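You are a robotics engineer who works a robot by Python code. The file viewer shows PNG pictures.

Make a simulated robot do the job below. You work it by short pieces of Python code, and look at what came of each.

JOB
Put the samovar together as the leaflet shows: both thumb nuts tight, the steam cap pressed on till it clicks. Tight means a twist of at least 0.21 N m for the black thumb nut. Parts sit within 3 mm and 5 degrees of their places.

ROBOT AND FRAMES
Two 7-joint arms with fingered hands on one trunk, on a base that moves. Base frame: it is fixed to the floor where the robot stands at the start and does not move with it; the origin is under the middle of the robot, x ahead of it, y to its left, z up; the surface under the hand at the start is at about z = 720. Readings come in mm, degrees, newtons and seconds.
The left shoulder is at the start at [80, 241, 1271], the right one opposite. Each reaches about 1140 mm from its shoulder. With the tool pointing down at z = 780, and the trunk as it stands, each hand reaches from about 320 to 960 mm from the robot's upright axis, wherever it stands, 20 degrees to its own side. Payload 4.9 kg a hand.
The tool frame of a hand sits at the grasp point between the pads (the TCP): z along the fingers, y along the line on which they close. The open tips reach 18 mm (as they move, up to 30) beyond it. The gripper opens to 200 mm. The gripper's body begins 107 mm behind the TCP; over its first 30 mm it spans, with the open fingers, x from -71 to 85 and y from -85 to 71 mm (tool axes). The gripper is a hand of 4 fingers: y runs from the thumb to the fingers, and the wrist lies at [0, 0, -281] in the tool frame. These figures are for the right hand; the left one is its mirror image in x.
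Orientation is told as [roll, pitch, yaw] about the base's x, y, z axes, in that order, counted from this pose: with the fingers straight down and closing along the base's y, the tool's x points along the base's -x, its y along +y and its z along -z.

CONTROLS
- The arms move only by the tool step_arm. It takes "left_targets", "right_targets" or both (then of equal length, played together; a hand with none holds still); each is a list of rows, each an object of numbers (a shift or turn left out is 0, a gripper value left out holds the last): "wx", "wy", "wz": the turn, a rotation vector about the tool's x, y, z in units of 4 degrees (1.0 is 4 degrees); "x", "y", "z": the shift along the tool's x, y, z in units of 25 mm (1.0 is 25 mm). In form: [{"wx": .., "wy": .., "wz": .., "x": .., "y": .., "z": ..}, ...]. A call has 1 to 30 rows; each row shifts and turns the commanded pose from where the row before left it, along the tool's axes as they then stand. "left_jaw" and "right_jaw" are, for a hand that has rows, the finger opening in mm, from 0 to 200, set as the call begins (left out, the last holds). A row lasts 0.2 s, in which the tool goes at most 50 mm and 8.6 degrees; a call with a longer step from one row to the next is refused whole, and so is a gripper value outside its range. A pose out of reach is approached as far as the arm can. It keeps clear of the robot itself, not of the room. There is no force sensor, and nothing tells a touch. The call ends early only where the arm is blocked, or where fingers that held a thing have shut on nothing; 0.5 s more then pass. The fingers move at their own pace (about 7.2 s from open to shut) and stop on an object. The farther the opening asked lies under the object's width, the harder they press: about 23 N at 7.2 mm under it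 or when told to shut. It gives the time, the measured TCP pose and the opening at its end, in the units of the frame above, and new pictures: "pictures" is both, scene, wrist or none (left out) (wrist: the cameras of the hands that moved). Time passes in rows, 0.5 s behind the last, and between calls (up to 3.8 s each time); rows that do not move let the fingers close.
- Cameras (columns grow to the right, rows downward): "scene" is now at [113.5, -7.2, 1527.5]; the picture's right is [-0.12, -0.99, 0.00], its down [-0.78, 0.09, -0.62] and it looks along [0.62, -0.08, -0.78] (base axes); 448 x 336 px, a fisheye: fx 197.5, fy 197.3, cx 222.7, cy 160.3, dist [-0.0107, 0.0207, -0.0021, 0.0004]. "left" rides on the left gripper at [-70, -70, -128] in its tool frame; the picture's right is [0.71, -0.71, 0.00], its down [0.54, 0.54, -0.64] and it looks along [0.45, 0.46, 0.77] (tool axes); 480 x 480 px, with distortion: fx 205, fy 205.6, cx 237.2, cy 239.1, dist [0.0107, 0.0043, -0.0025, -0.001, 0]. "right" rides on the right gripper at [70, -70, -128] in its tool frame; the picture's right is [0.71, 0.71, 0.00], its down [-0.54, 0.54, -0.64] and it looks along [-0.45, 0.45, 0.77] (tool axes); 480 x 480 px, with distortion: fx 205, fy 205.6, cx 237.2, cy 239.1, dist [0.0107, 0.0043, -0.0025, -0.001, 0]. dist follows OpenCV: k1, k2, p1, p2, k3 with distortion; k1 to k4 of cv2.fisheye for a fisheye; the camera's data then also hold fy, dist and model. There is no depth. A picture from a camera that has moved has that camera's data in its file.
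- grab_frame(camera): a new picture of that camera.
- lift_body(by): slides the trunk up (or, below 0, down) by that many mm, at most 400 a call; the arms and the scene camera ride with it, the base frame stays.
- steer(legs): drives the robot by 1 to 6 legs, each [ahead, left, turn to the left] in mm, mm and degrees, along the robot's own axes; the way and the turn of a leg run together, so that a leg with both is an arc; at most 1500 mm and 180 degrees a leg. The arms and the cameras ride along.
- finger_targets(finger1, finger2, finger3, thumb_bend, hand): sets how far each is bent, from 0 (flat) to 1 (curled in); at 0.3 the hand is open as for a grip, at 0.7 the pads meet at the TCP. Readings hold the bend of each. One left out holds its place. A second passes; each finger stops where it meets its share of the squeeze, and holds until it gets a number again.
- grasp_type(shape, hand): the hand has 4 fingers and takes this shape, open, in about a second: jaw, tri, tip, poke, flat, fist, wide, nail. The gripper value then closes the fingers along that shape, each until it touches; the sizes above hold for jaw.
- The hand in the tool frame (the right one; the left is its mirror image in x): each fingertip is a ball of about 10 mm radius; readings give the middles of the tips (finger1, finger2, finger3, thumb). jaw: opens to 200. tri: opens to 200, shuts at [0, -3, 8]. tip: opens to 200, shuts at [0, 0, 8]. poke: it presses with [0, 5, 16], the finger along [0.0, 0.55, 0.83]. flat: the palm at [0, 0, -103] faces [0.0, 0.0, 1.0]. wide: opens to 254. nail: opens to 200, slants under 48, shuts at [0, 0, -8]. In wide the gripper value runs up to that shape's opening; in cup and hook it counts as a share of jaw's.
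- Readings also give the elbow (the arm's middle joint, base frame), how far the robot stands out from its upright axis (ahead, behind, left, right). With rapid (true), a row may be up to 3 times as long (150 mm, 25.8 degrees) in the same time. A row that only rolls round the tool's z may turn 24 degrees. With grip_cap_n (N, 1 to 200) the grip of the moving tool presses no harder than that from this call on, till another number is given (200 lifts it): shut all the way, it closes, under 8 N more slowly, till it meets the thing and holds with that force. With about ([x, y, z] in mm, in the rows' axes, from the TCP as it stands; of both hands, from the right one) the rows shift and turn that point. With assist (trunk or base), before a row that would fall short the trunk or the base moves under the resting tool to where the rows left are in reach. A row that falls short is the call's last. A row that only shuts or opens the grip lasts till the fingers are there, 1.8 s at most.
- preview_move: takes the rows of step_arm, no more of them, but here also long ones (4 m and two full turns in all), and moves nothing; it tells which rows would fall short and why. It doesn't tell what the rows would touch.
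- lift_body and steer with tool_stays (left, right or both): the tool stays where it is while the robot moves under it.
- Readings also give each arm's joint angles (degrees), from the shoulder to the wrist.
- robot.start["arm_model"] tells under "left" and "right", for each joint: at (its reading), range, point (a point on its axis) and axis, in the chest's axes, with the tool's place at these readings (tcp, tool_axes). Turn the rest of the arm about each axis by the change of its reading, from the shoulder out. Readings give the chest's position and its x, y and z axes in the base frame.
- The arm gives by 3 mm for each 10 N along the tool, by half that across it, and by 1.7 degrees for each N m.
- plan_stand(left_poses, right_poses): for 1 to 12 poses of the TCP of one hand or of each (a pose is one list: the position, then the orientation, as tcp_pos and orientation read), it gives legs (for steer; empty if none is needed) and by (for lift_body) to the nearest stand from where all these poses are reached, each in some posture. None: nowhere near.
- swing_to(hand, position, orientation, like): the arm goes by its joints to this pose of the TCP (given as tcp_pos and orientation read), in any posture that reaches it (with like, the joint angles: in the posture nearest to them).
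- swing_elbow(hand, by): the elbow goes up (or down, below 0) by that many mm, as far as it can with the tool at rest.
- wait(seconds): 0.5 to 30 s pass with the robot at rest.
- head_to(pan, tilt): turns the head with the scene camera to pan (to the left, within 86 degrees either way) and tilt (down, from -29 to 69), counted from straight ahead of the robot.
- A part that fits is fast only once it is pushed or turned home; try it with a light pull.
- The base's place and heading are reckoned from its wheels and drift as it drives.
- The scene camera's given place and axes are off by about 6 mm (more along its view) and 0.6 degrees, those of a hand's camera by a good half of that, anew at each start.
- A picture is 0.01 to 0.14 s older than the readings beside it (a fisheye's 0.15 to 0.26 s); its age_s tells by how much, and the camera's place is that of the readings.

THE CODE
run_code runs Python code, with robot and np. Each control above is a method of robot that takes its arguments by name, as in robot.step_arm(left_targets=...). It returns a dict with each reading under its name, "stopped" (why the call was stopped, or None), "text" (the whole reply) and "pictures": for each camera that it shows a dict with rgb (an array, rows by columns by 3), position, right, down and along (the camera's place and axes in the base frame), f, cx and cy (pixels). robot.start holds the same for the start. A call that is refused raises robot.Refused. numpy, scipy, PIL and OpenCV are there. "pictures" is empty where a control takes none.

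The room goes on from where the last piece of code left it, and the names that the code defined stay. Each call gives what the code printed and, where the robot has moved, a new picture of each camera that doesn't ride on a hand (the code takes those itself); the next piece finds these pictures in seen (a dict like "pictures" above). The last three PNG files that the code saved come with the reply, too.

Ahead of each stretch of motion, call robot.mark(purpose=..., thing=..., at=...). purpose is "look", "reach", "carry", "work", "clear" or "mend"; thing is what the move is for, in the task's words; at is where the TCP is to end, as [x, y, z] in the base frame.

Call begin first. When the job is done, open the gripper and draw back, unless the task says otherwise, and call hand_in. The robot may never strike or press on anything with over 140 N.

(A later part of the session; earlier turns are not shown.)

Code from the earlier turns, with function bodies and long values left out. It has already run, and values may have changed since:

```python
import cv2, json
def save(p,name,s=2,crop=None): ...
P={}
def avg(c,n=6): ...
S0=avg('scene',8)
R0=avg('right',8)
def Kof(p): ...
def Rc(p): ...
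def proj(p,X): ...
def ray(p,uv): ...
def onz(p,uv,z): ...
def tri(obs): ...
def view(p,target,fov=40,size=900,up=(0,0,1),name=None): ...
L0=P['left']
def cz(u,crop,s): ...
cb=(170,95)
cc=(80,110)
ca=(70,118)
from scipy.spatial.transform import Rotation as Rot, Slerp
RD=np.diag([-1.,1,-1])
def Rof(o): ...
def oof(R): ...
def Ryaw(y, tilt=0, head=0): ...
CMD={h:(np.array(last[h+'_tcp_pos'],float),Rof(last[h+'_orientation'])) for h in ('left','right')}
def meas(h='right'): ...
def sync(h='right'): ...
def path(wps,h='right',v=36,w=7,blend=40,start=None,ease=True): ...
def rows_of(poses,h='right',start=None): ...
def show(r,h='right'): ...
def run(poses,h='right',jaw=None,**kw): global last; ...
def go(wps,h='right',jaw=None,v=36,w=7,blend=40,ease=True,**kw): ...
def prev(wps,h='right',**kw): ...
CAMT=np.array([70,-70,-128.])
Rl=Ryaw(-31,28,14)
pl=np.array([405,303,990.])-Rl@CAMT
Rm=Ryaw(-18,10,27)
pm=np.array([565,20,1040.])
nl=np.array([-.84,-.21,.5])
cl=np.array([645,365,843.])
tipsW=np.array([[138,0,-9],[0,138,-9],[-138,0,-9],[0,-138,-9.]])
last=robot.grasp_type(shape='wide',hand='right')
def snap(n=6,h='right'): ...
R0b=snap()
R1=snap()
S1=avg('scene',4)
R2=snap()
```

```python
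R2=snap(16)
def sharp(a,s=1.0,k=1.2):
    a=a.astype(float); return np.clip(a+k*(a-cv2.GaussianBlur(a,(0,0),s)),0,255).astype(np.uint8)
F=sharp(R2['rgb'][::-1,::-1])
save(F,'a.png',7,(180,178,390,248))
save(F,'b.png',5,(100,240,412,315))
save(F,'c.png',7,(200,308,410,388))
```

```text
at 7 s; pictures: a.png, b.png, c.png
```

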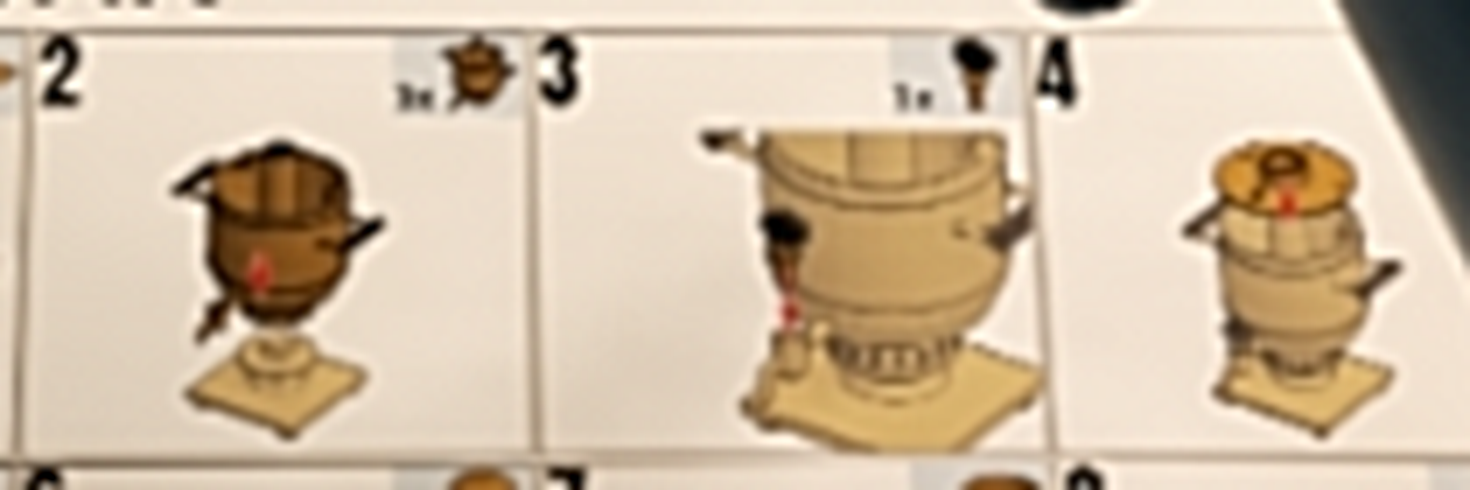

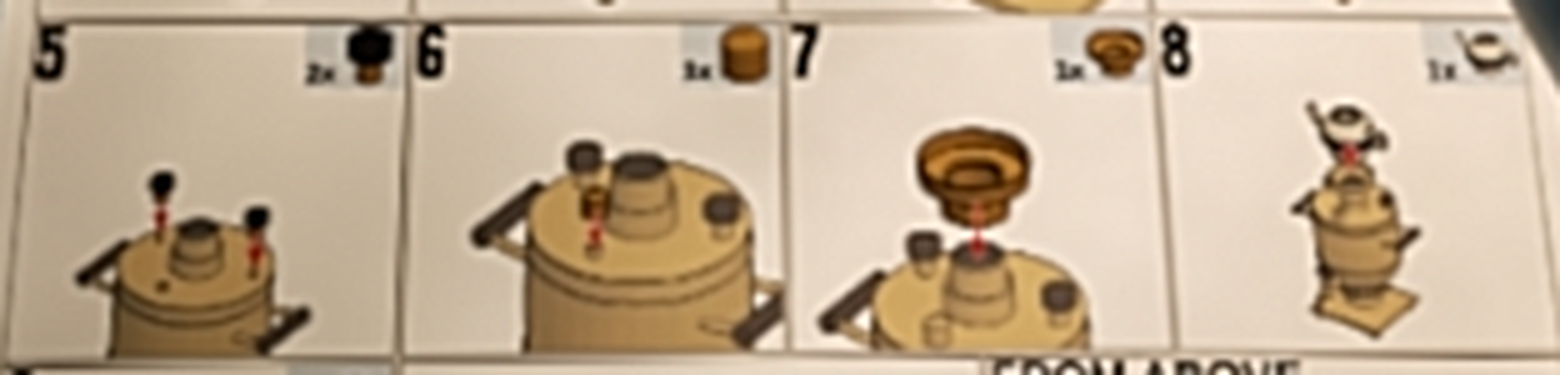

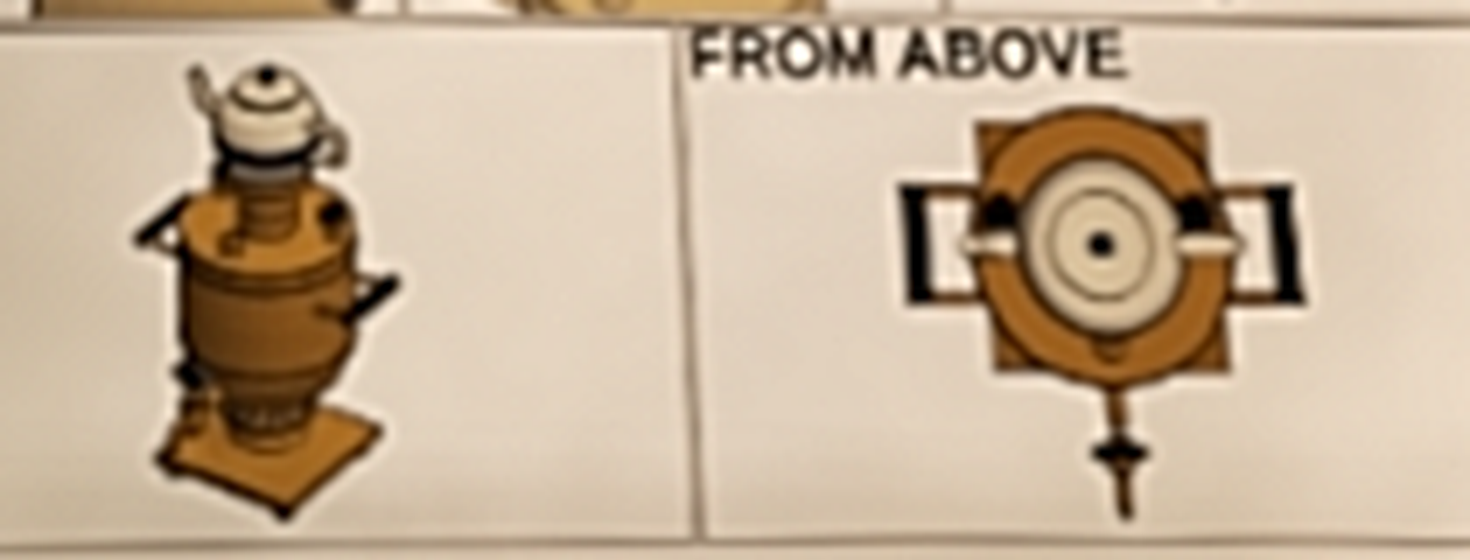

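```python
np.set_printoptions(precision=2,suppress=True)
for p in (R0b,R1,R2):
    print(p['R'].T@(p['position']-p['tcp']), p['cmd'][1].T@(p['position']-p['cmd'][0]), np.degrees(Rot.from_matrix(p['R'].T@Rc(p)).as_rotvec()), np.degrees(Rot.from_matrix(p['cmd'][1].T@Rc(p)).as_rotvec()))
save(R0b['rgb'][::-1,::-1],'a.png',3)
save(sharp(R0b['rgb']),'b.png',9,(260,250,380,360))
save(sharp(R0b['rgb']),'c.png',9,(80,170,220,300))
```

```text
[  68.62  -71.05 -128.43] [  68.62  -70.52 -128.46] [-37.92 -15.69  43.19] [-37.83 -15.73  43.17]
[  68.34  -71.08 -128.69] [  68.58  -72.91 -128.63] [-37.82 -15.62  43.07] [-37.83 -15.46  42.88]
[  68.72  -71.69 -127.23] [  67.93  -72.73 -128.93] [-38.03 -15.68  43.02] [-37.93 -15.76  43.02]
at 7 s; pictures: a.png, b.png, c.png
```

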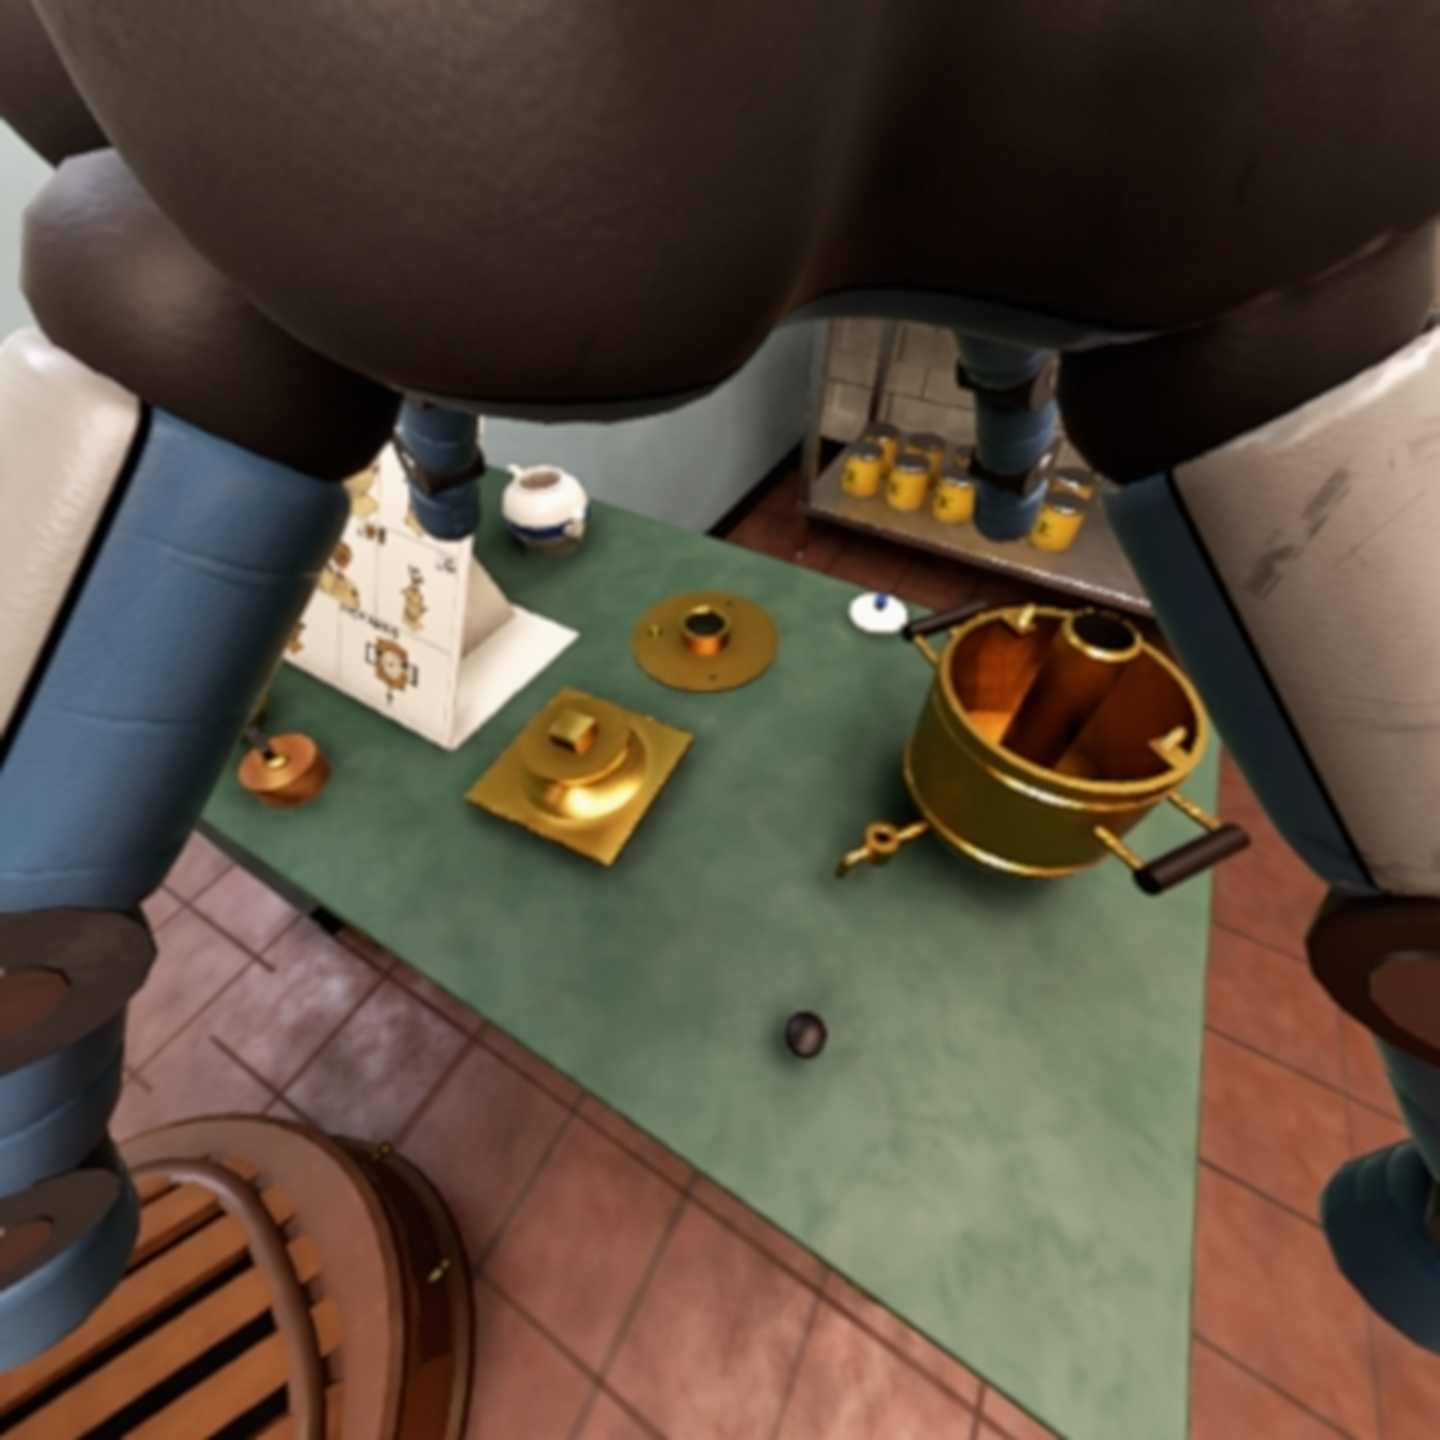

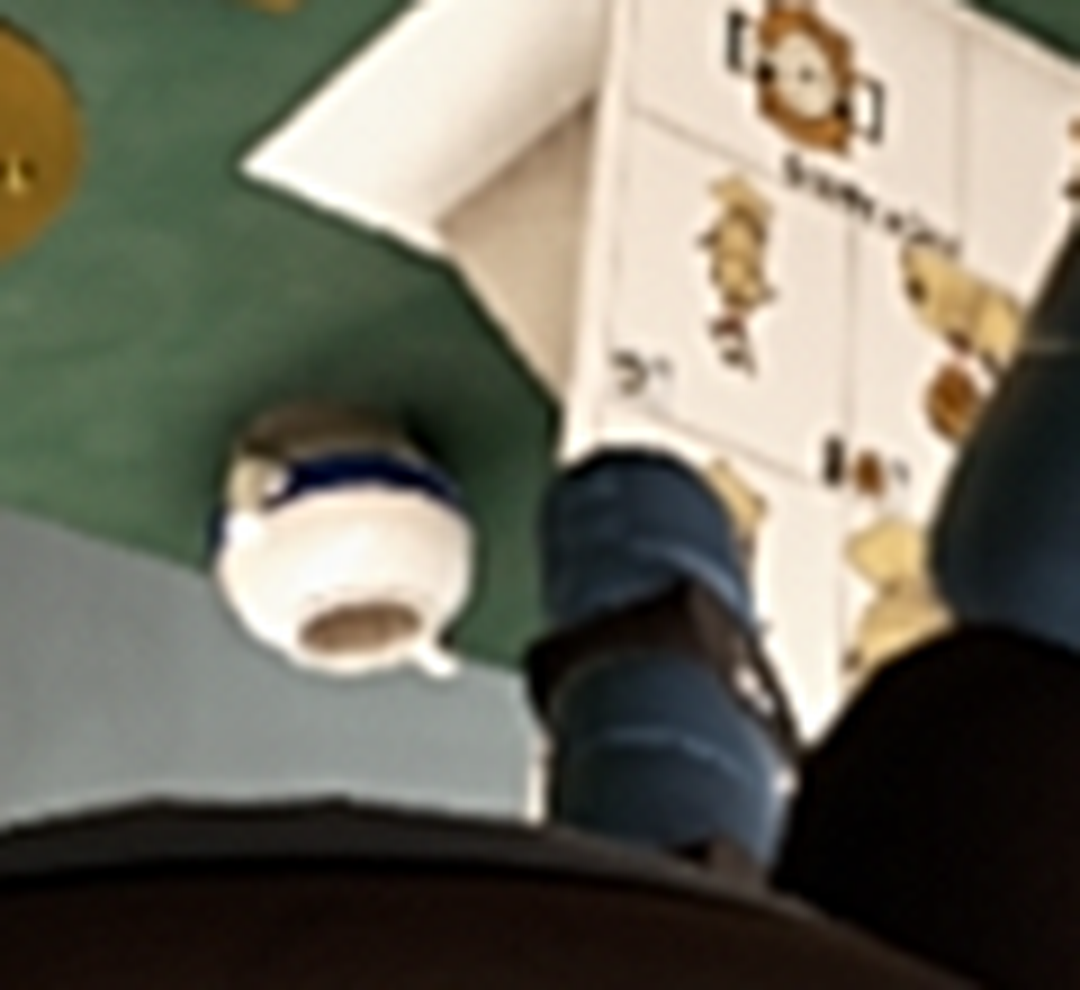

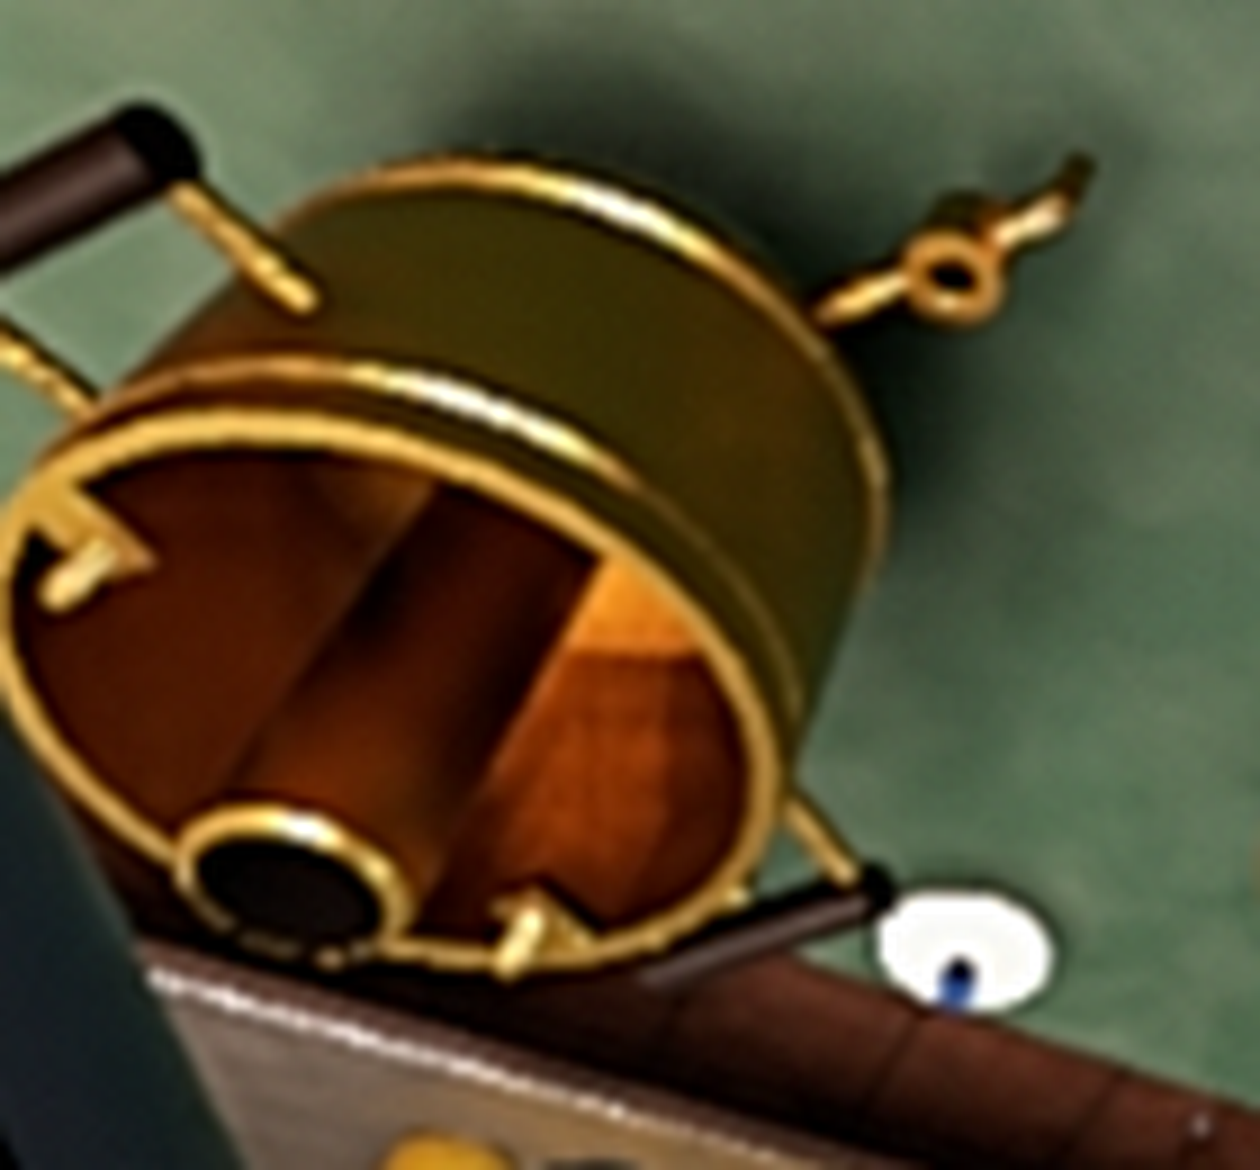

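```python
from scipy.optimize import least_squares
def ortho(p,z,x0,x1,y0,y1,res=1.0,interp=cv2.INTER_CUBIC,img=None):
    xs=np.arange(x1,x0,-res); ys=np.arange(y1,y0,-res); Y,X=np.meshgrid(ys,xs)
    W=np.c_[X.ravel(),Y.ravel(),np.full(X.size,z)]
    uv=proj(p,W); d=W-p['position']; ok=(d@p['along'])/np.linalg.norm(d,axis=1)>(0.45 if p['model']=='radial' else 0.2); uv[~ok]=-100
    uv=uv.reshape(X.shape+(2,)).astype(np.float32)
    return cv2.remap(p['rgb'] if img is None else img,uv[...,0],uv[...,1],interp),xs,ys
def green(a):
    a=a.astype(float); return ((a[...,1]>a[...,0]+3)&(a[...,1]>a[...,2]+5)&(a[...,1]>40)&(a[...,2]>0.55*a[...,1])).astype(np.uint8)
def tex(p,z,box=(300,1300,-550,750),res=1.5):
    m=cv2.erode(cv2.morphologyEx(green(p['rgb']),cv2.MORPH_OPEN,np.ones((5,5))),np.ones((7,7)),borderValue=0)
    g=np.log(p['rgb'].astype(np.float32).mean(2)+5)
    G,xs,ys=ortho(p,z,*box,res,img=g); M=ortho(p,z,*box,res,cv2.INTER_NEAREST,img=m)[0].astype(np.float32)
    bl=lambda s:cv2.GaussianBlur(G*M,(0,0),s)/(cv2.GaussianBlur(M,(0,0),s)+1e-6)
    return ((bl(1.0)-bl(4))*M).astype(np.float32),M,xs,ys
def flip(u,s=3): return 479-((np.array(u)+.5)/s-.5)
for n,a,b in [('baseFR',(611,866),(399,295)),('baseFL',(465,798),(604,324)),('baseBL',(565,686),(582,485)),('baseBR',(694,736),(423,466)),('lidtop',(705,622),(490,576)),('hole1',(713,677),(458,527)),('hole2',(728,603),(495,600)),('tap',(881,838),(144,409)),('leaf',(452,750),(665,380)),('leafback',(579,634),(612,540)),('knob',(881,595),(363,632))]:
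    print(n,tri([(R0b,flip(a)),(R1,cz(b,(0,0),2.5))]))
T=[tex(p,700)[0] for p in (R0b,R1)]
save(np.clip(np.hstack(T)*5000+128,0,255).astype(np.uint8),'a.png',1)
```

```text
baseFR (array([655.36, -96.26, 735.5 ]), [array([ 0.1, -0.2]), array([0. , 0.3])])
baseFL (array([604.32,  46.78, 735.07]), [array([ 0.2, -0.4]), array([-0. ,  0.7])])
baseBL (array([748.25,  99.03, 731.94]), [array([ 0.1, -0.1]), array([0. , 0.1])])
baseBR (array([794.6 , -46.88, 737.31]), [array([ 0.1, -0.2]), array([0. , 0.2])])
lidtop (array([910.04,  58.59, 741.72]), [array([ 0.1, -0.5]), array([0. , 0.6])])
hole1 (array([870.73,   5.9 , 722.08]), [array([ 0.1, -0.4]), array([0. , 0.5])])
hole2 (array([971.46,  83.05, 720.94]), [array([0., 0.]), array([ 0., -0.])])
tap (array([ 805.12, -245.79,  781.95]), [array([ 0.1, -0. ]), array([0., 0.])])
leaf (array([625.57, 118.31, 718.91]), [array([ 0.1, -0.3]), array([-0. ,  0.4])])
leafback (array([814.42, 170.23, 715.07]), [array([ 0.1, -0.2]), array([0. , 0.3])])
knob (array([1078.17,  -56.36,  750.53]), [array([ 0.1, -0.2]), array([0. , 0.2])])
at 7 s; pictures: a.png
```

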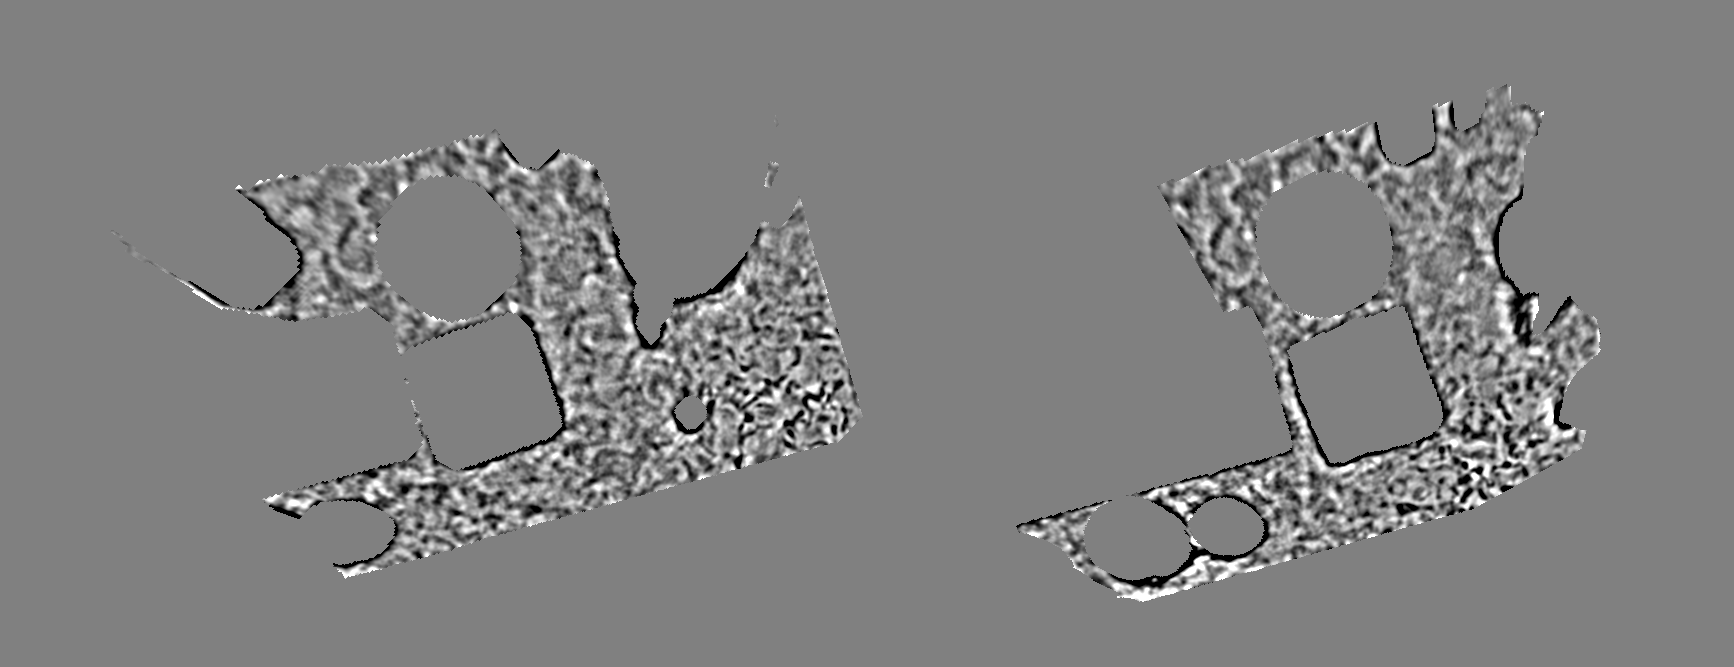

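```python
np.set_printoptions(precision=1,suppress=True)
for z in (790,810,830): print('pot top',onz(R0b,flip((541,479)),z))
print('pot near foot',onz(R0b,flip((552,556)),719))
def fitc(Q):
    Q=np.array(Q)[:,:2];A=np.c_[2*Q,np.ones(len(Q))];s=np.linalg.lstsq(A,(Q**2).sum(1),rcond=None)[0];r=np.sqrt(s[2]+s[0]**2+s[1]**2)
    return s[:2],round(r,2),round((np.linalg.norm(Q-s[:2],axis=1)-r).std(),2)
rim=cz([(240,408),(400,430),(600,525),(730,650),(782,780),(740,890),(560,968),(100,840),(0,670),(80,448)],(80,170),9)
tube=cz([(260,803),(340,820),(400,875),(410,925),(330,965),(230,935),(178,865),(200,822)],(80,170),9)
for z in (890,900,910,920): print('rim',z,fitc(onz(R0b,rim,z)))
for z in (930,940,950,960): print('tube',z,fitc(onz(R0b,tube,z)))
print('spout',tri([(R0b,cz((1085,160),(80,170),9)),(R1,cz((182,360),(0,0),2.5))]))
print('handleL',tri([(R0b,cz((878,888),(80,170),9)),(R1,cz((226,608),(0,0),2.5))]))
print('holder',tri([(R0b,flip((277,762))),(R1,cz((850,294),(0,0),2.5))]))
print('cap',onz(R1,cz((293,612),(0,0),2.5),730))
print('nut',onz(R0b,flip((806,1033)),745))
print('crown',onz(R1,cz((980,350),(0,0),2.5),765))
print('leaf top R',onz(R1,cz((632,746),(0,0),2.5),980))
Y=-25
poses=[[930,-280,870,0,0,-60],[700,0,980,0,0,Y],[495,190,790,0,0,Y],[580,-40,880,0,0,Y],[910,58,735,0,0,-90],[665,-290,750,0,0,Y],[1100,-150,735,0,0,Y],[485,305,760,0,0,Y],[985,365,770,0,0,Y],[700,0,1080,0,0,Y],[1078,-56,745,0,0,Y]]
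print(robot.plan_stand(right_poses=poses)['text'])
print(robot.plan_stand(right_poses=poses[:8]+poses[9:])['text'])
```

```text
pot top [916.2 366.7 790. ]
pot top [898.7 332.8 810. ]
pot top [881.1 298.8 830. ]
pot near foot [877.9 313.9 719. ]
rim 890 (array([ 926.6, -287.6]), np.float64(85.34), np.float64(2.07))
rim 900 (array([ 914.6, -288.9]), np.float64(82.56), np.float64(2.01))
rim 910 (array([ 902.6, -290.1]), np.float64(79.79), np.float64(1.94))
rim 920 (array([ 890.7, -291.4]), np.float64(77.02), np.float64(1.87))
tube 930 (array([ 937.1, -286.2]), np.float64(24.51), np.float64(1.31))
tube 940 (array([ 923. , -287.6]), np.float64(23.59), np.float64(1.26))
tube 950 (array([ 908.8, -289.1]), np.float64(22.68), np.float64(1.21))
tube 960 (array([ 894.7, -290.6]), np.float64(21.76), np.float64(1.16))
spout (array([ 774.9, -234.5,  746.6]), [array([-0. ,  0.2]), array([-0.1, -0.3])])
handleL (array([ 928.2, -164.7,  858.3]), [array([0., 0.]), array([ 0., -0.])])
holder (array([503.5, 192.2, 745.7]), [array([ 0.5, -0.6]), array([-0.4,  1.3])])
cap [1105.  -144.6  730. ]
nut [ 671.  -289.4  745. ]
crown [483.3 295.4 765. ]
leaf top R [781.4 162.7 980. ]
legs: [[1200.0, 300.0, 0.0], [0.0, 0.0, -90.0]]
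by: 100.0
legs: [[450.0, -75.0, 0.0]]
by: 100.0
at 7 s; pictures: scene
```

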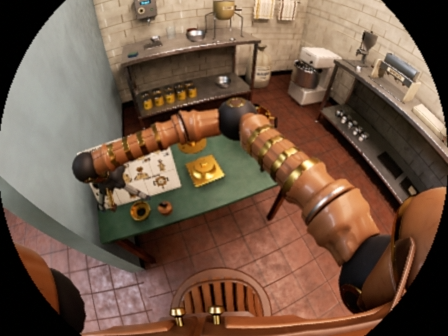

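```python
AM=robot.start['arm_model']
def rod(a,t):
    K=np.array([[0,-a[2],a[1]],[a[2],0,-a[0]],[-a[1],a[0],0]]);return np.eye(3)+np.sin(t)*K+(1-np.cos(t))*K@K
AMn={h:dict(at=np.array(AM[h]['at']),rg=np.array(AM[h]['range']),pt=np.array(AM[h]['point']),ax=np.array(AM[h]['axis'])/np.linalg.norm(AM[h]['axis'],axis=1)[:,None],tcp=np.array(AM[h]['tcp']),R=Rot.from_matrix(np.array(AM[h]['tool_axes']).T).as_matrix()) for h in AM}
def fk(q,h='right'):
    m=AMn[h];R=np.eye(3);t=np.zeros(3);pts=[];axs=[]
    for i in range(7):
        pts.append(R@m['pt'][i]+t);axs.append(R@m['ax'][i])
        Q=rod(m['ax'][i],np.radians(q[i]-m['at'][i])); t=t+R@(m['pt'][i]-Q@m['pt'][i]); R=R@Q
    return R@m['tcp']+t,R@m['R'],np.array(pts),np.array(axs)
def ik(p,R,q0,h='right',it=60,center=0.0):
    m=AMn[h];q=np.array(q0,float)
    for k in range(it):
        x,Q,pts,axs=fk(q,h); e=np.r_[(p-x)/200,Rot.from_matrix(R@Q.T).as_rotvec()]
        J=np.r_[np.cross(axs,x-pts).T/200,axs.T]
        mg=np.minimum(q-m['rg'][:,0],m['rg'][:,1]-q); g=-np.sign(q-m['rg'].mean(1))*np.exp(-mg/12)*center*(k<it-12)
        Jp=J.T@np.linalg.inv(J@J.T+1e-3*np.eye(6)); dq=Jp@e+(np.eye(7)-Jp@J)@g
        dq*=min(1,0.3/(np.abs(dq).max()+1e-9)); q=np.clip(q+np.degrees(dq),m['rg'][:,0],m['rg'][:,1])
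    return q,np.linalg.norm(e)*200,pts,np.minimum(q-m['rg'][:,0],m['rg'][:,1]-q)
def chest(r=None):
    r=r or last; return np.array(r['chest position']),np.array(r['chest axes']).T
c,C=chest(); x,Q,pts,_=fk(last['right_joint angles']); print(c+C@x,oof(C@Q),last['right_tcp_pos'],c+C@pts[3])
tg=dict(body=(915,-289,870),place=(700,0,990),key=(500,192,790),tap=(585,-40,900),lid=(910,58,735),nut=(671,-289,750),cap=(1105,-145,735),crown=(483,295,760),pot=(905,345,770),potup=(905,300,1050),top=(700,0,1130),potlid=(1078,-56,745))
def evalstand(sx,sy,hd,dz,tg=tg):
    c=np.array([sx,sy,1271+dz]);C=Rot.from_euler('z',hd,degrees=True).as_matrix(); sh=c+C@[76,-243,0]
    print('stand',sx,sy,hd,dz,'shoulder',sh)
    for n,p in tg.items():
        q,e,pts,mg=ik(C.T@(np.array(p)-c),C.T@Ryaw(-25),[28,87,-81,100,83,-94,19],center=.3)
        print('  ',n,int(np.linalg.norm((p-sh)[:2])),'err',round(e),q.round(),'elbow',(c+C@pts[3]).round(),'margin',mg.min().round())
evalstand(220,0,20,60)
```

```text
[543.7 333.5 925.2] [ 20.7 -19.5 -34.6] [547.5, 336.9, 924.7] [ 502.2 -103.  1202.1]
stand 220 0 20 60 shoulder [ 374.5 -202.4 1331. ]
   body 547 err 0 [  80.   83. -108.  107.   78.  -76.  -15.] elbow [ 628. -567. 1263.] margin 27.0
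   place 383 err 0 [  52.   91. -100.  138.   83.  -83.   41.] elbow [ 776. -404. 1328.] margin 9.0
   key 413 err 0 [  11.   69. -116.  122.   59.  -81.   73.] elbow [ 777. -104. 1158.] margin 25.0
   tap 265 err 27 [  52.   83. -119.  147.   61.  -82.   57.] elbow [ 768. -406. 1255.] margin 0.0
   lid 595 err 0 [  41.   65. -105.   89.   65.  -76.    9.] elbow [ 763. -311. 1134.] margin 39.0
   nut 308 err 0 [  92.   83. -138.  131.   50.  -62.    7.] elbow [ 534. -614. 1249.] margin 9.0
   cap 732 err 0 [ 45.  67. -96.  56.  73. -73. -30.] elbow [ 763. -337. 1150.] margin 42.0
   crown 509 err 0 [  -1.   66. -110.  106.   61.  -79.   69.] elbow [ 736.  -18. 1139.] margin 36.0
   pot 762 err 0 [  0.  69. -93.  51.  75. -75.   8.] elbow [ 753.  -22. 1169.] margin 40.0
   potup 730 err 0 [ 13.  93. -94.  76.  94. -87.  18.] elbow [ 812. -104. 1350.] margin 28.0
   top 383 err 0 [ 53.  99. -81. 137. 102. -90.  40.] elbow [ 766. -410. 1405.] margin 10.0
   potlid 718 err 0 [ 41.  67. -97.  62.  72. -74. -20.] elbow [ 773. -307. 1153.] margin 41.0
at 7 s; pictures: none, as the robot has not moved
```

```python
def handpts(tips):
    out=[]
    for t,d in zip(np.array(tips),[(1,0),(0,1),(-1,0),(0,-1)]):
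        d=np.array([*d,0.]);b=d*58+[0,0,-110];ch=t-b;u=ch/np.linalg.norm(ch);n=d-(d@u)*u;n/=np.linalg.norm(n);k=b+.6*ch+18*n
        out+=[(*(b+(k-b)*s),16) for s in np.linspace(0,1,6)]+[(*(k+(t-k)*s),16-6*s) for s in np.linspace(.25,1,4)]
    out+=[(70,-70,-135,25),(0,0,-135,32),(0,0,-200,50),(0,0,-281,55)]+[(45*np.cos(a),45*np.sin(a),-135,32) for a in np.arange(8)*np.pi/4]
    return np.array(out)
LF=dict(o=np.array([625.5,118.3,719]),a=np.array([-.267,.964,0])*435,b=np.array([156,44,262.]))
def dleaf(X):
    d=X-LF['o'];s=np.clip(d@LF['a']/(LF['a']@LF['a']),0,1);t=np.clip(d@LF['b']/(LF['b']@LF['b']),0,1)
    return np.linalg.norm(d-s[:,None]*LF['a']-t[:,None]*LF['b'],axis=1)
def dcyl(X,c,r,z1,z0=700):
    a=np.linalg.norm(X[:,:2]-np.array(c)[:2],axis=1)-r;b=np.maximum(X[:,2]-z1,z0-X[:,2])
    return np.where((a>0)&(b>0),np.hypot(a,b),np.maximum(a,b))
def clear(poses,cyls={},tips=None,extra=None):
    H=handpts(last['right_fingertips'] if tips is None else tips)
    if extra is not None: H=np.r_[H,np.array(extra,float)]
    W=[H[:,:3]@R.T+p for p,R in poses]
    print('leaf',[int((dleaf(X)-H[:,3]).min()) for X in W])
    for n,c in cyls.items(): print(n,[int((dcyl(X,*c)-H[:,3]).min()) for X in W])
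w1=[((555,60,930),Ryaw(-39,12,6)),((680,-25,895),Ryaw(-47))]
w2=[((740,-120,985),Ryaw(-55)),((810,-220,1005),Ryaw(-62))]
w3=[((915,-289,985),Ryaw(-66)),((915,-289,880),Ryaw(-66))]
clear(path(w1+w2+w3,blend=70),dict(body=((915,-289),85,905),tube=((915,-289),25,945),base=((700,0),50,800)))
prev(w1+w2+w3);
```

```text
leaf [68, 71, 74, 78, 81, 85, 88, 86, 75, 55, 38, 49, 78, 109, 140, 165, 180, 197, 215, 235, 255, 274, 294, 310, 320, 323, 324, 325]
body [509, 482, 449, 417, 385, 354, 324, 294, 262, 228, 193, 158, 127, 99, 79, 72, 74, 82, 89, 93, 94, 91, 86, 79, 66, 48, 36, 30]
tube [565, 538, 505, 472, 440, 409, 379, 349, 318, 285, 251, 218, 186, 156, 129, 105, 85, 70, 62, 61, 64, 72, 84, 95, 96, 72, 50, 38]
base [257, 236, 210, 188, 170, 158, 152, 148, 142, 132, 123, 122, 119, 130, 142, 158, 174, 187, 195, 201, 209, 219, 230, 234, 229, 210, 195, 188]
28 every row is in reach
right fingertips at the last pose, as now bent (base frame): [[857.0, -165.0, 890.0], [1040.0, -235.0, 890.0], [969.0, -417.0, 889.0], [788.0, -347.0, 892.0]]
at 7 s; pictures: scene
```

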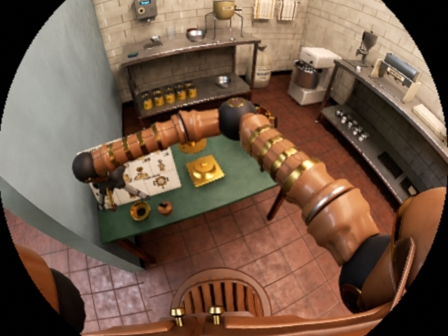

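```python
robot.mark(purpose='reach',thing='samovar body',at=[915,-289,880])
w1=[((555,50,930),Ryaw(-39,12,6)),((680,-35,890),Ryaw(-47))]
go(w1,blend=70)
R3=snap()
go(w2,blend=70)
R4=snap()
save(R3['rgb'][::-1,::-1],'a.png',3,(0,100,480,480)); save(R4['rgb'][::-1,::-1],'b.png',3,(0,100,480,480))
for p in (R3,R4): print(p['R'].T@(p['position']-p['tcp']), p['cmd'][1].T@(p['position']-p['cmd'][0]))
```

```text
t 10.1 stop None | tcp [679.4, -35.9, 892.4] [0.2, 0.4, -47.0] | cmd [680. -35. 890.] [  0.   0. -47.] | w 253.3 [0.11, 0.11, 0.11, 0.0]
   tips [[138.7, 0.0, -9.6], [-1.0, 137.8, -9.5], [-137.3, -0.3, -9.2], [0.5, -136.7, -11.6]] q [27.9, 77.9, -90.4, 96.3, 78.1, -90.5, 25.3] elbow [482.8, -408.8, 1175.7] chest [4.9, 3.5, 1271.1]
t 12.5 stop None | tcp [809.4, -223.9, 1006.4] [0.4, 0.1, -61.9] | cmd [ 810. -220. 1005.] [  0.   0. -62.] | w 253.3 [0.11, 0.11, 0.11, 0.0]
   tips [[138.7, 0.0, -9.6], [-1.0, 137.8, -9.5], [-137.3, -0.3, -9.2], [0.5, -136.7, -11.6]] q [35.6, 86.0, -82.7, 77.5, 84.5, -95.7, 13.3] elbow [468.9, -466.1, 1250.2] chest [4.5, 2.7, 1274.6]
[  70.2  -69.9 -128.9] [  69.   -71.4 -131.5]
[  70.2  -69.3 -128.5] [  66.7  -72.7 -129.5]
at 13 s; pictures: scene, a.png, b.png
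```

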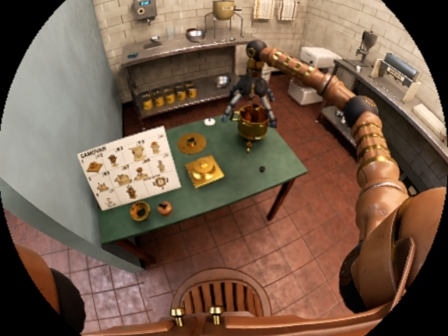

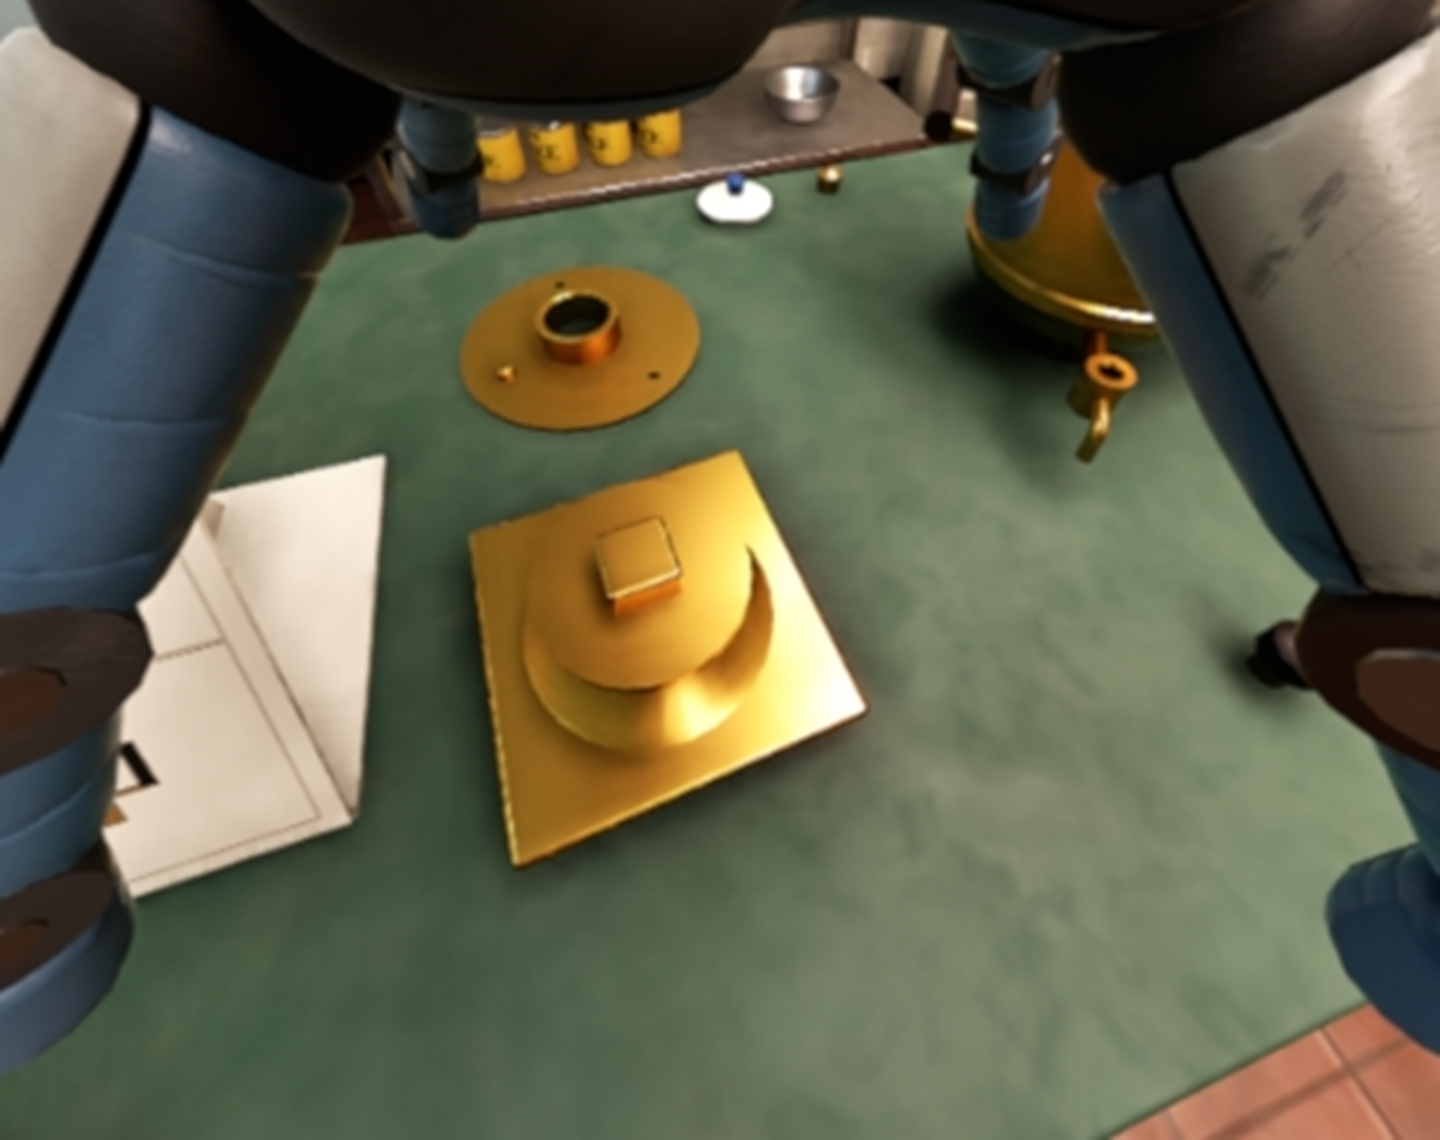

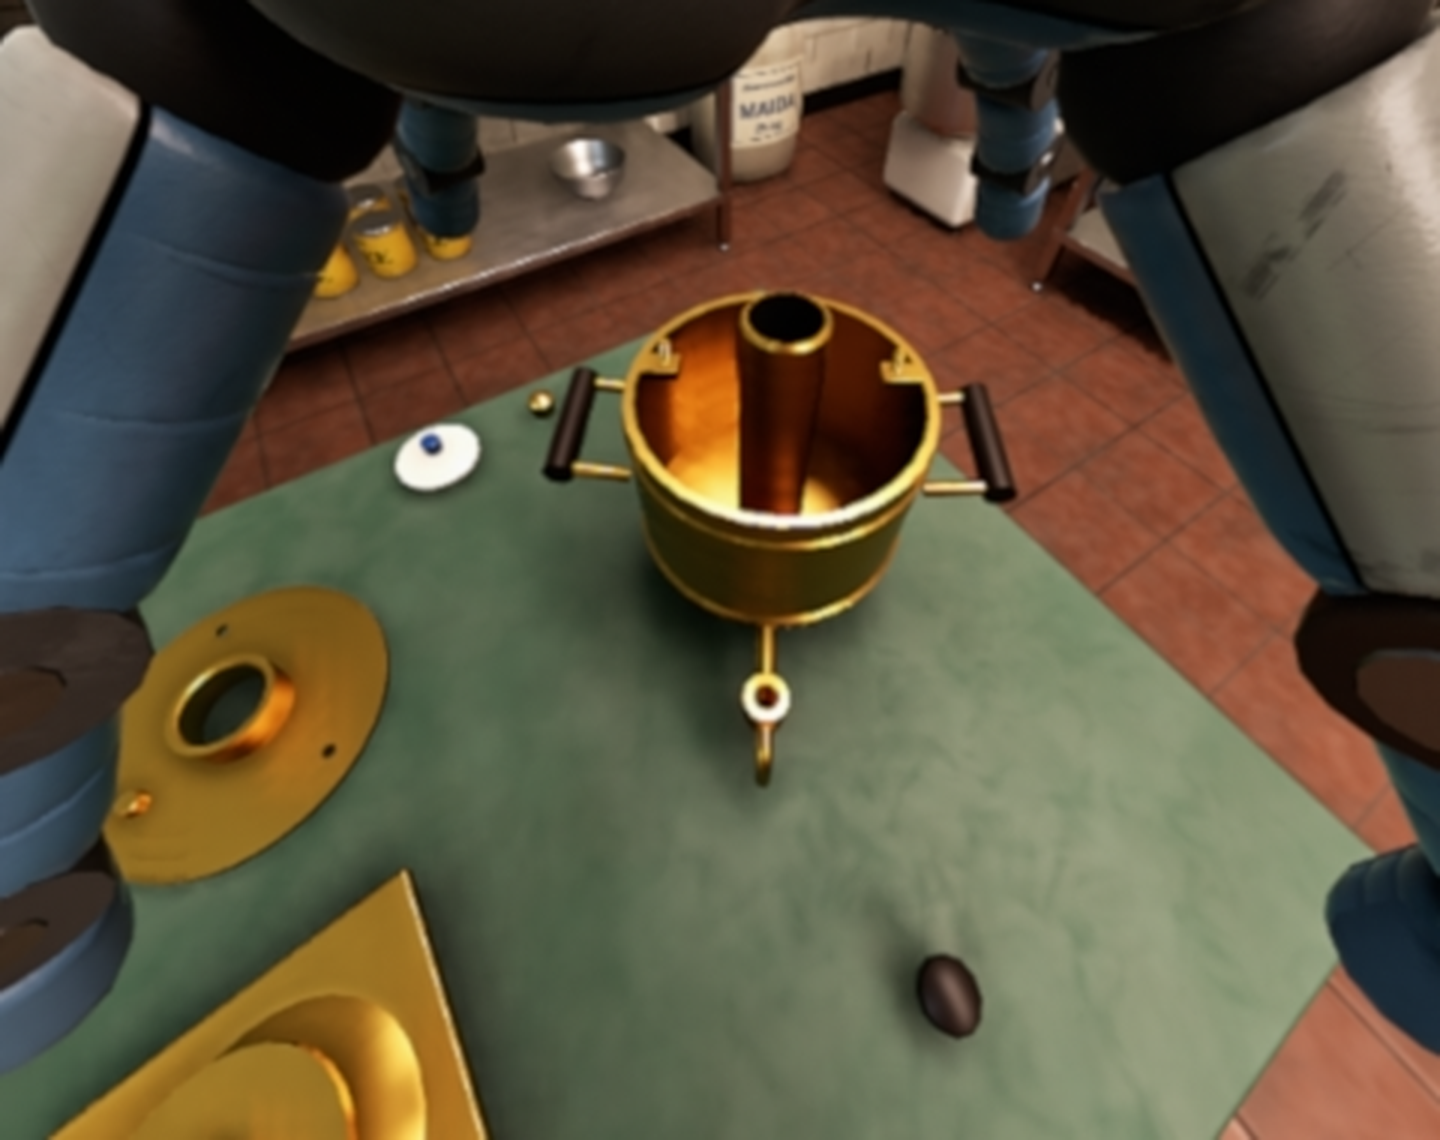

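```python
r=robot.grab_frame(camera='right'); print(r['text']); print(last['text'])
def match_plane(pa,pb,z,fn=tex,box=(300,1300,-550,750),res=1.5,hw=16,sr=7,step=18,thr=0.6):
    A,MA,xs,ys=fn(pa,z,box,res);B,MB,_,_=fn(pb,z,box,res);out=[]
    for i in range(hw+sr,A.shape[0]-hw-sr,step):
        for j in range(hw+sr,A.shape[1]-hw-sr,step):
            if (MA[i-hw:i+hw+1,j-hw:j+hw+1]*MB[i-hw:i+hw+1,j-hw:j+hw+1]).mean()<.97: continue
            c=cv2.matchTemplate(B[i-hw-sr:i+hw+sr+1,j-hw-sr:j+hw+sr+1],A[i-hw:i+hw+1,j-hw:j+hw+1],cv2.TM_CCOEFF_NORMED)
            a,b=np.unravel_index(c.argmax(),c.shape)
            if c[a,b]<thr or a in(0,2*sr) or b in (0,2*sr): continue
            g=np.array([c[a+1,b]-c[a-1,b],c[a,b+1]-c[a,b-1]])/2; hxy=(c[a+1,b+1]+c[a-1,b-1]-c[a+1,b-1]-c[a-1,b+1])/4
            H=np.array([[c[a+1,b]+c[a-1,b]-2*c[a,b],hxy],[hxy,c[a,b+1]+c[a,b-1]-2*c[a,b]]])
            ev=np.linalg.eigvalsh(-H)
            if ev[0]<0.04 or ev[0]<0.2*ev[1]: continue
            d=np.array([a,b])-sr-np.linalg.solve(H,g)
            X=np.array([xs[i],ys[j],z]);Y=X-np.r_[d*res,0]
            out.append((proj(pa,X)[0],proj(pb,Y)[0],c[a,b],(Y-X)[:2]))
    return out
def texfloor(p,z,box,res):
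    a=p['rgb'].astype(float); m=((a[...,0]>1.2*a[...,1])&(a[...,2]>0.62*a[...,1])&(a[...,0]>55)).astype(np.uint8)
    m=cv2.morphologyEx(m,cv2.MORPH_CLOSE,np.ones((3,3)))
    m[330:]=0; m[80:,:40]=0; m[80:,440:]=0; m[170:,:110]=0; m[170:,370:]=0
    m=cv2.erode(m,np.ones((7,7)),borderValue=0)
    g=np.log(p['rgb'].astype(np.float32).mean(2)+5)
    G,xs,ys=ortho(p,z,*box,res,img=g); M=ortho(p,z,*box,res,cv2.INTER_NEAREST,img=m)[0].astype(np.float32)
    bl=lambda s:cv2.GaussianBlur(G*M,(0,0),s)/(cv2.GaussianBlur(M,(0,0),s)+1e-6)
    return ((bl(1.0)-bl(4))*M).astype(np.float32),M,xs,ys
V=[R0b,R1,R2,R3,R4]
MT={}
for i in range(5):
    for j in range(i+1,5):
        m=match_plane(V[i],V[j],718.5); MT[i,j]=m
        if m: print(i,j,len(m),np.median([x[3] for x in m],0),np.std([x[3] for x in m],0),np.mean([x[2] for x in m]))
```

```text
taken
time_s: 12.5
left_tcp_pos: [386.8, 819.3, 1072.8]
left_orientation: [-0.1, 0.0, 0.0]
left_gripper_width: 199.7
left_shape: jaw
left_bend: [0.3, 0.3, 0.3, 0.3]
left_fingertips: [[-109.8, 0.0, 8.3], [0.2, 110.1, 7.6], [110.5, 0.1, 8.6], [-0.3, -109.6, 7.6]]
left_joint angles: [101.5, 76.8, -64.6, 92.1, 76.5, -115.1, 74.6]
left_elbow: [32.2, 678.4, 1188.5]
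right_tcp_pos: [809.4, -223.9, 1006.4]
right_orientation: [0.4, 0.1, -61.9]
right_gripper_width: 253.3
right_shape: wide
right_bend: [0.11, 0.11, 0.11, 0.0]
right_fingertips: [[138.7, 0.0, -9.6], [-1.0, 137.8, -9.5], [-137.3, -0.3, -9.2], [0.5, -136.7, -11.6]]
right_joint angles: [35.6, 86.0, -82.7, 77.5, 84.5, -95.7, 13.3]
right_elbow: [468.9, -466.1, 1250.2]
right joints allow a turn about the tool's z of: [160.0, -180.0]
trunk travel left (down, up): [-289.0, 551.0]
robot x, y, heading: [1.1, -3.7, -0.1]
stands out: [946.0, 300.0, 941.0, 550.0]
chest position: [4.5, 2.7, 1274.6]
chest axes: [[1.0, 0.0, -0.0038], [0.0, 1.0, -0.0019], [0.0038, 0.0019, 1.0]]
head pan, tilt: [-6.9, 51.5]
0 1 30 [-1.  -0.4] [0.7 1.3] 0.7928985
0 3 25 [-0.1  0.5] [0.8 1.4] 0.8039918
0 4 58 [-0.5  3. ] [0.5 0.6] 0.8705328
1 3 71 [0.3 1.1] [1.2 0.8] 0.8625638
1 4 30 [0.6 3.9] [1.5 0.6] 0.7800051
3 4 41 [0.2 2.8] [0.6 0.4] 0.79421216
at 13 s; pictures: none, as the robot has not moved
```

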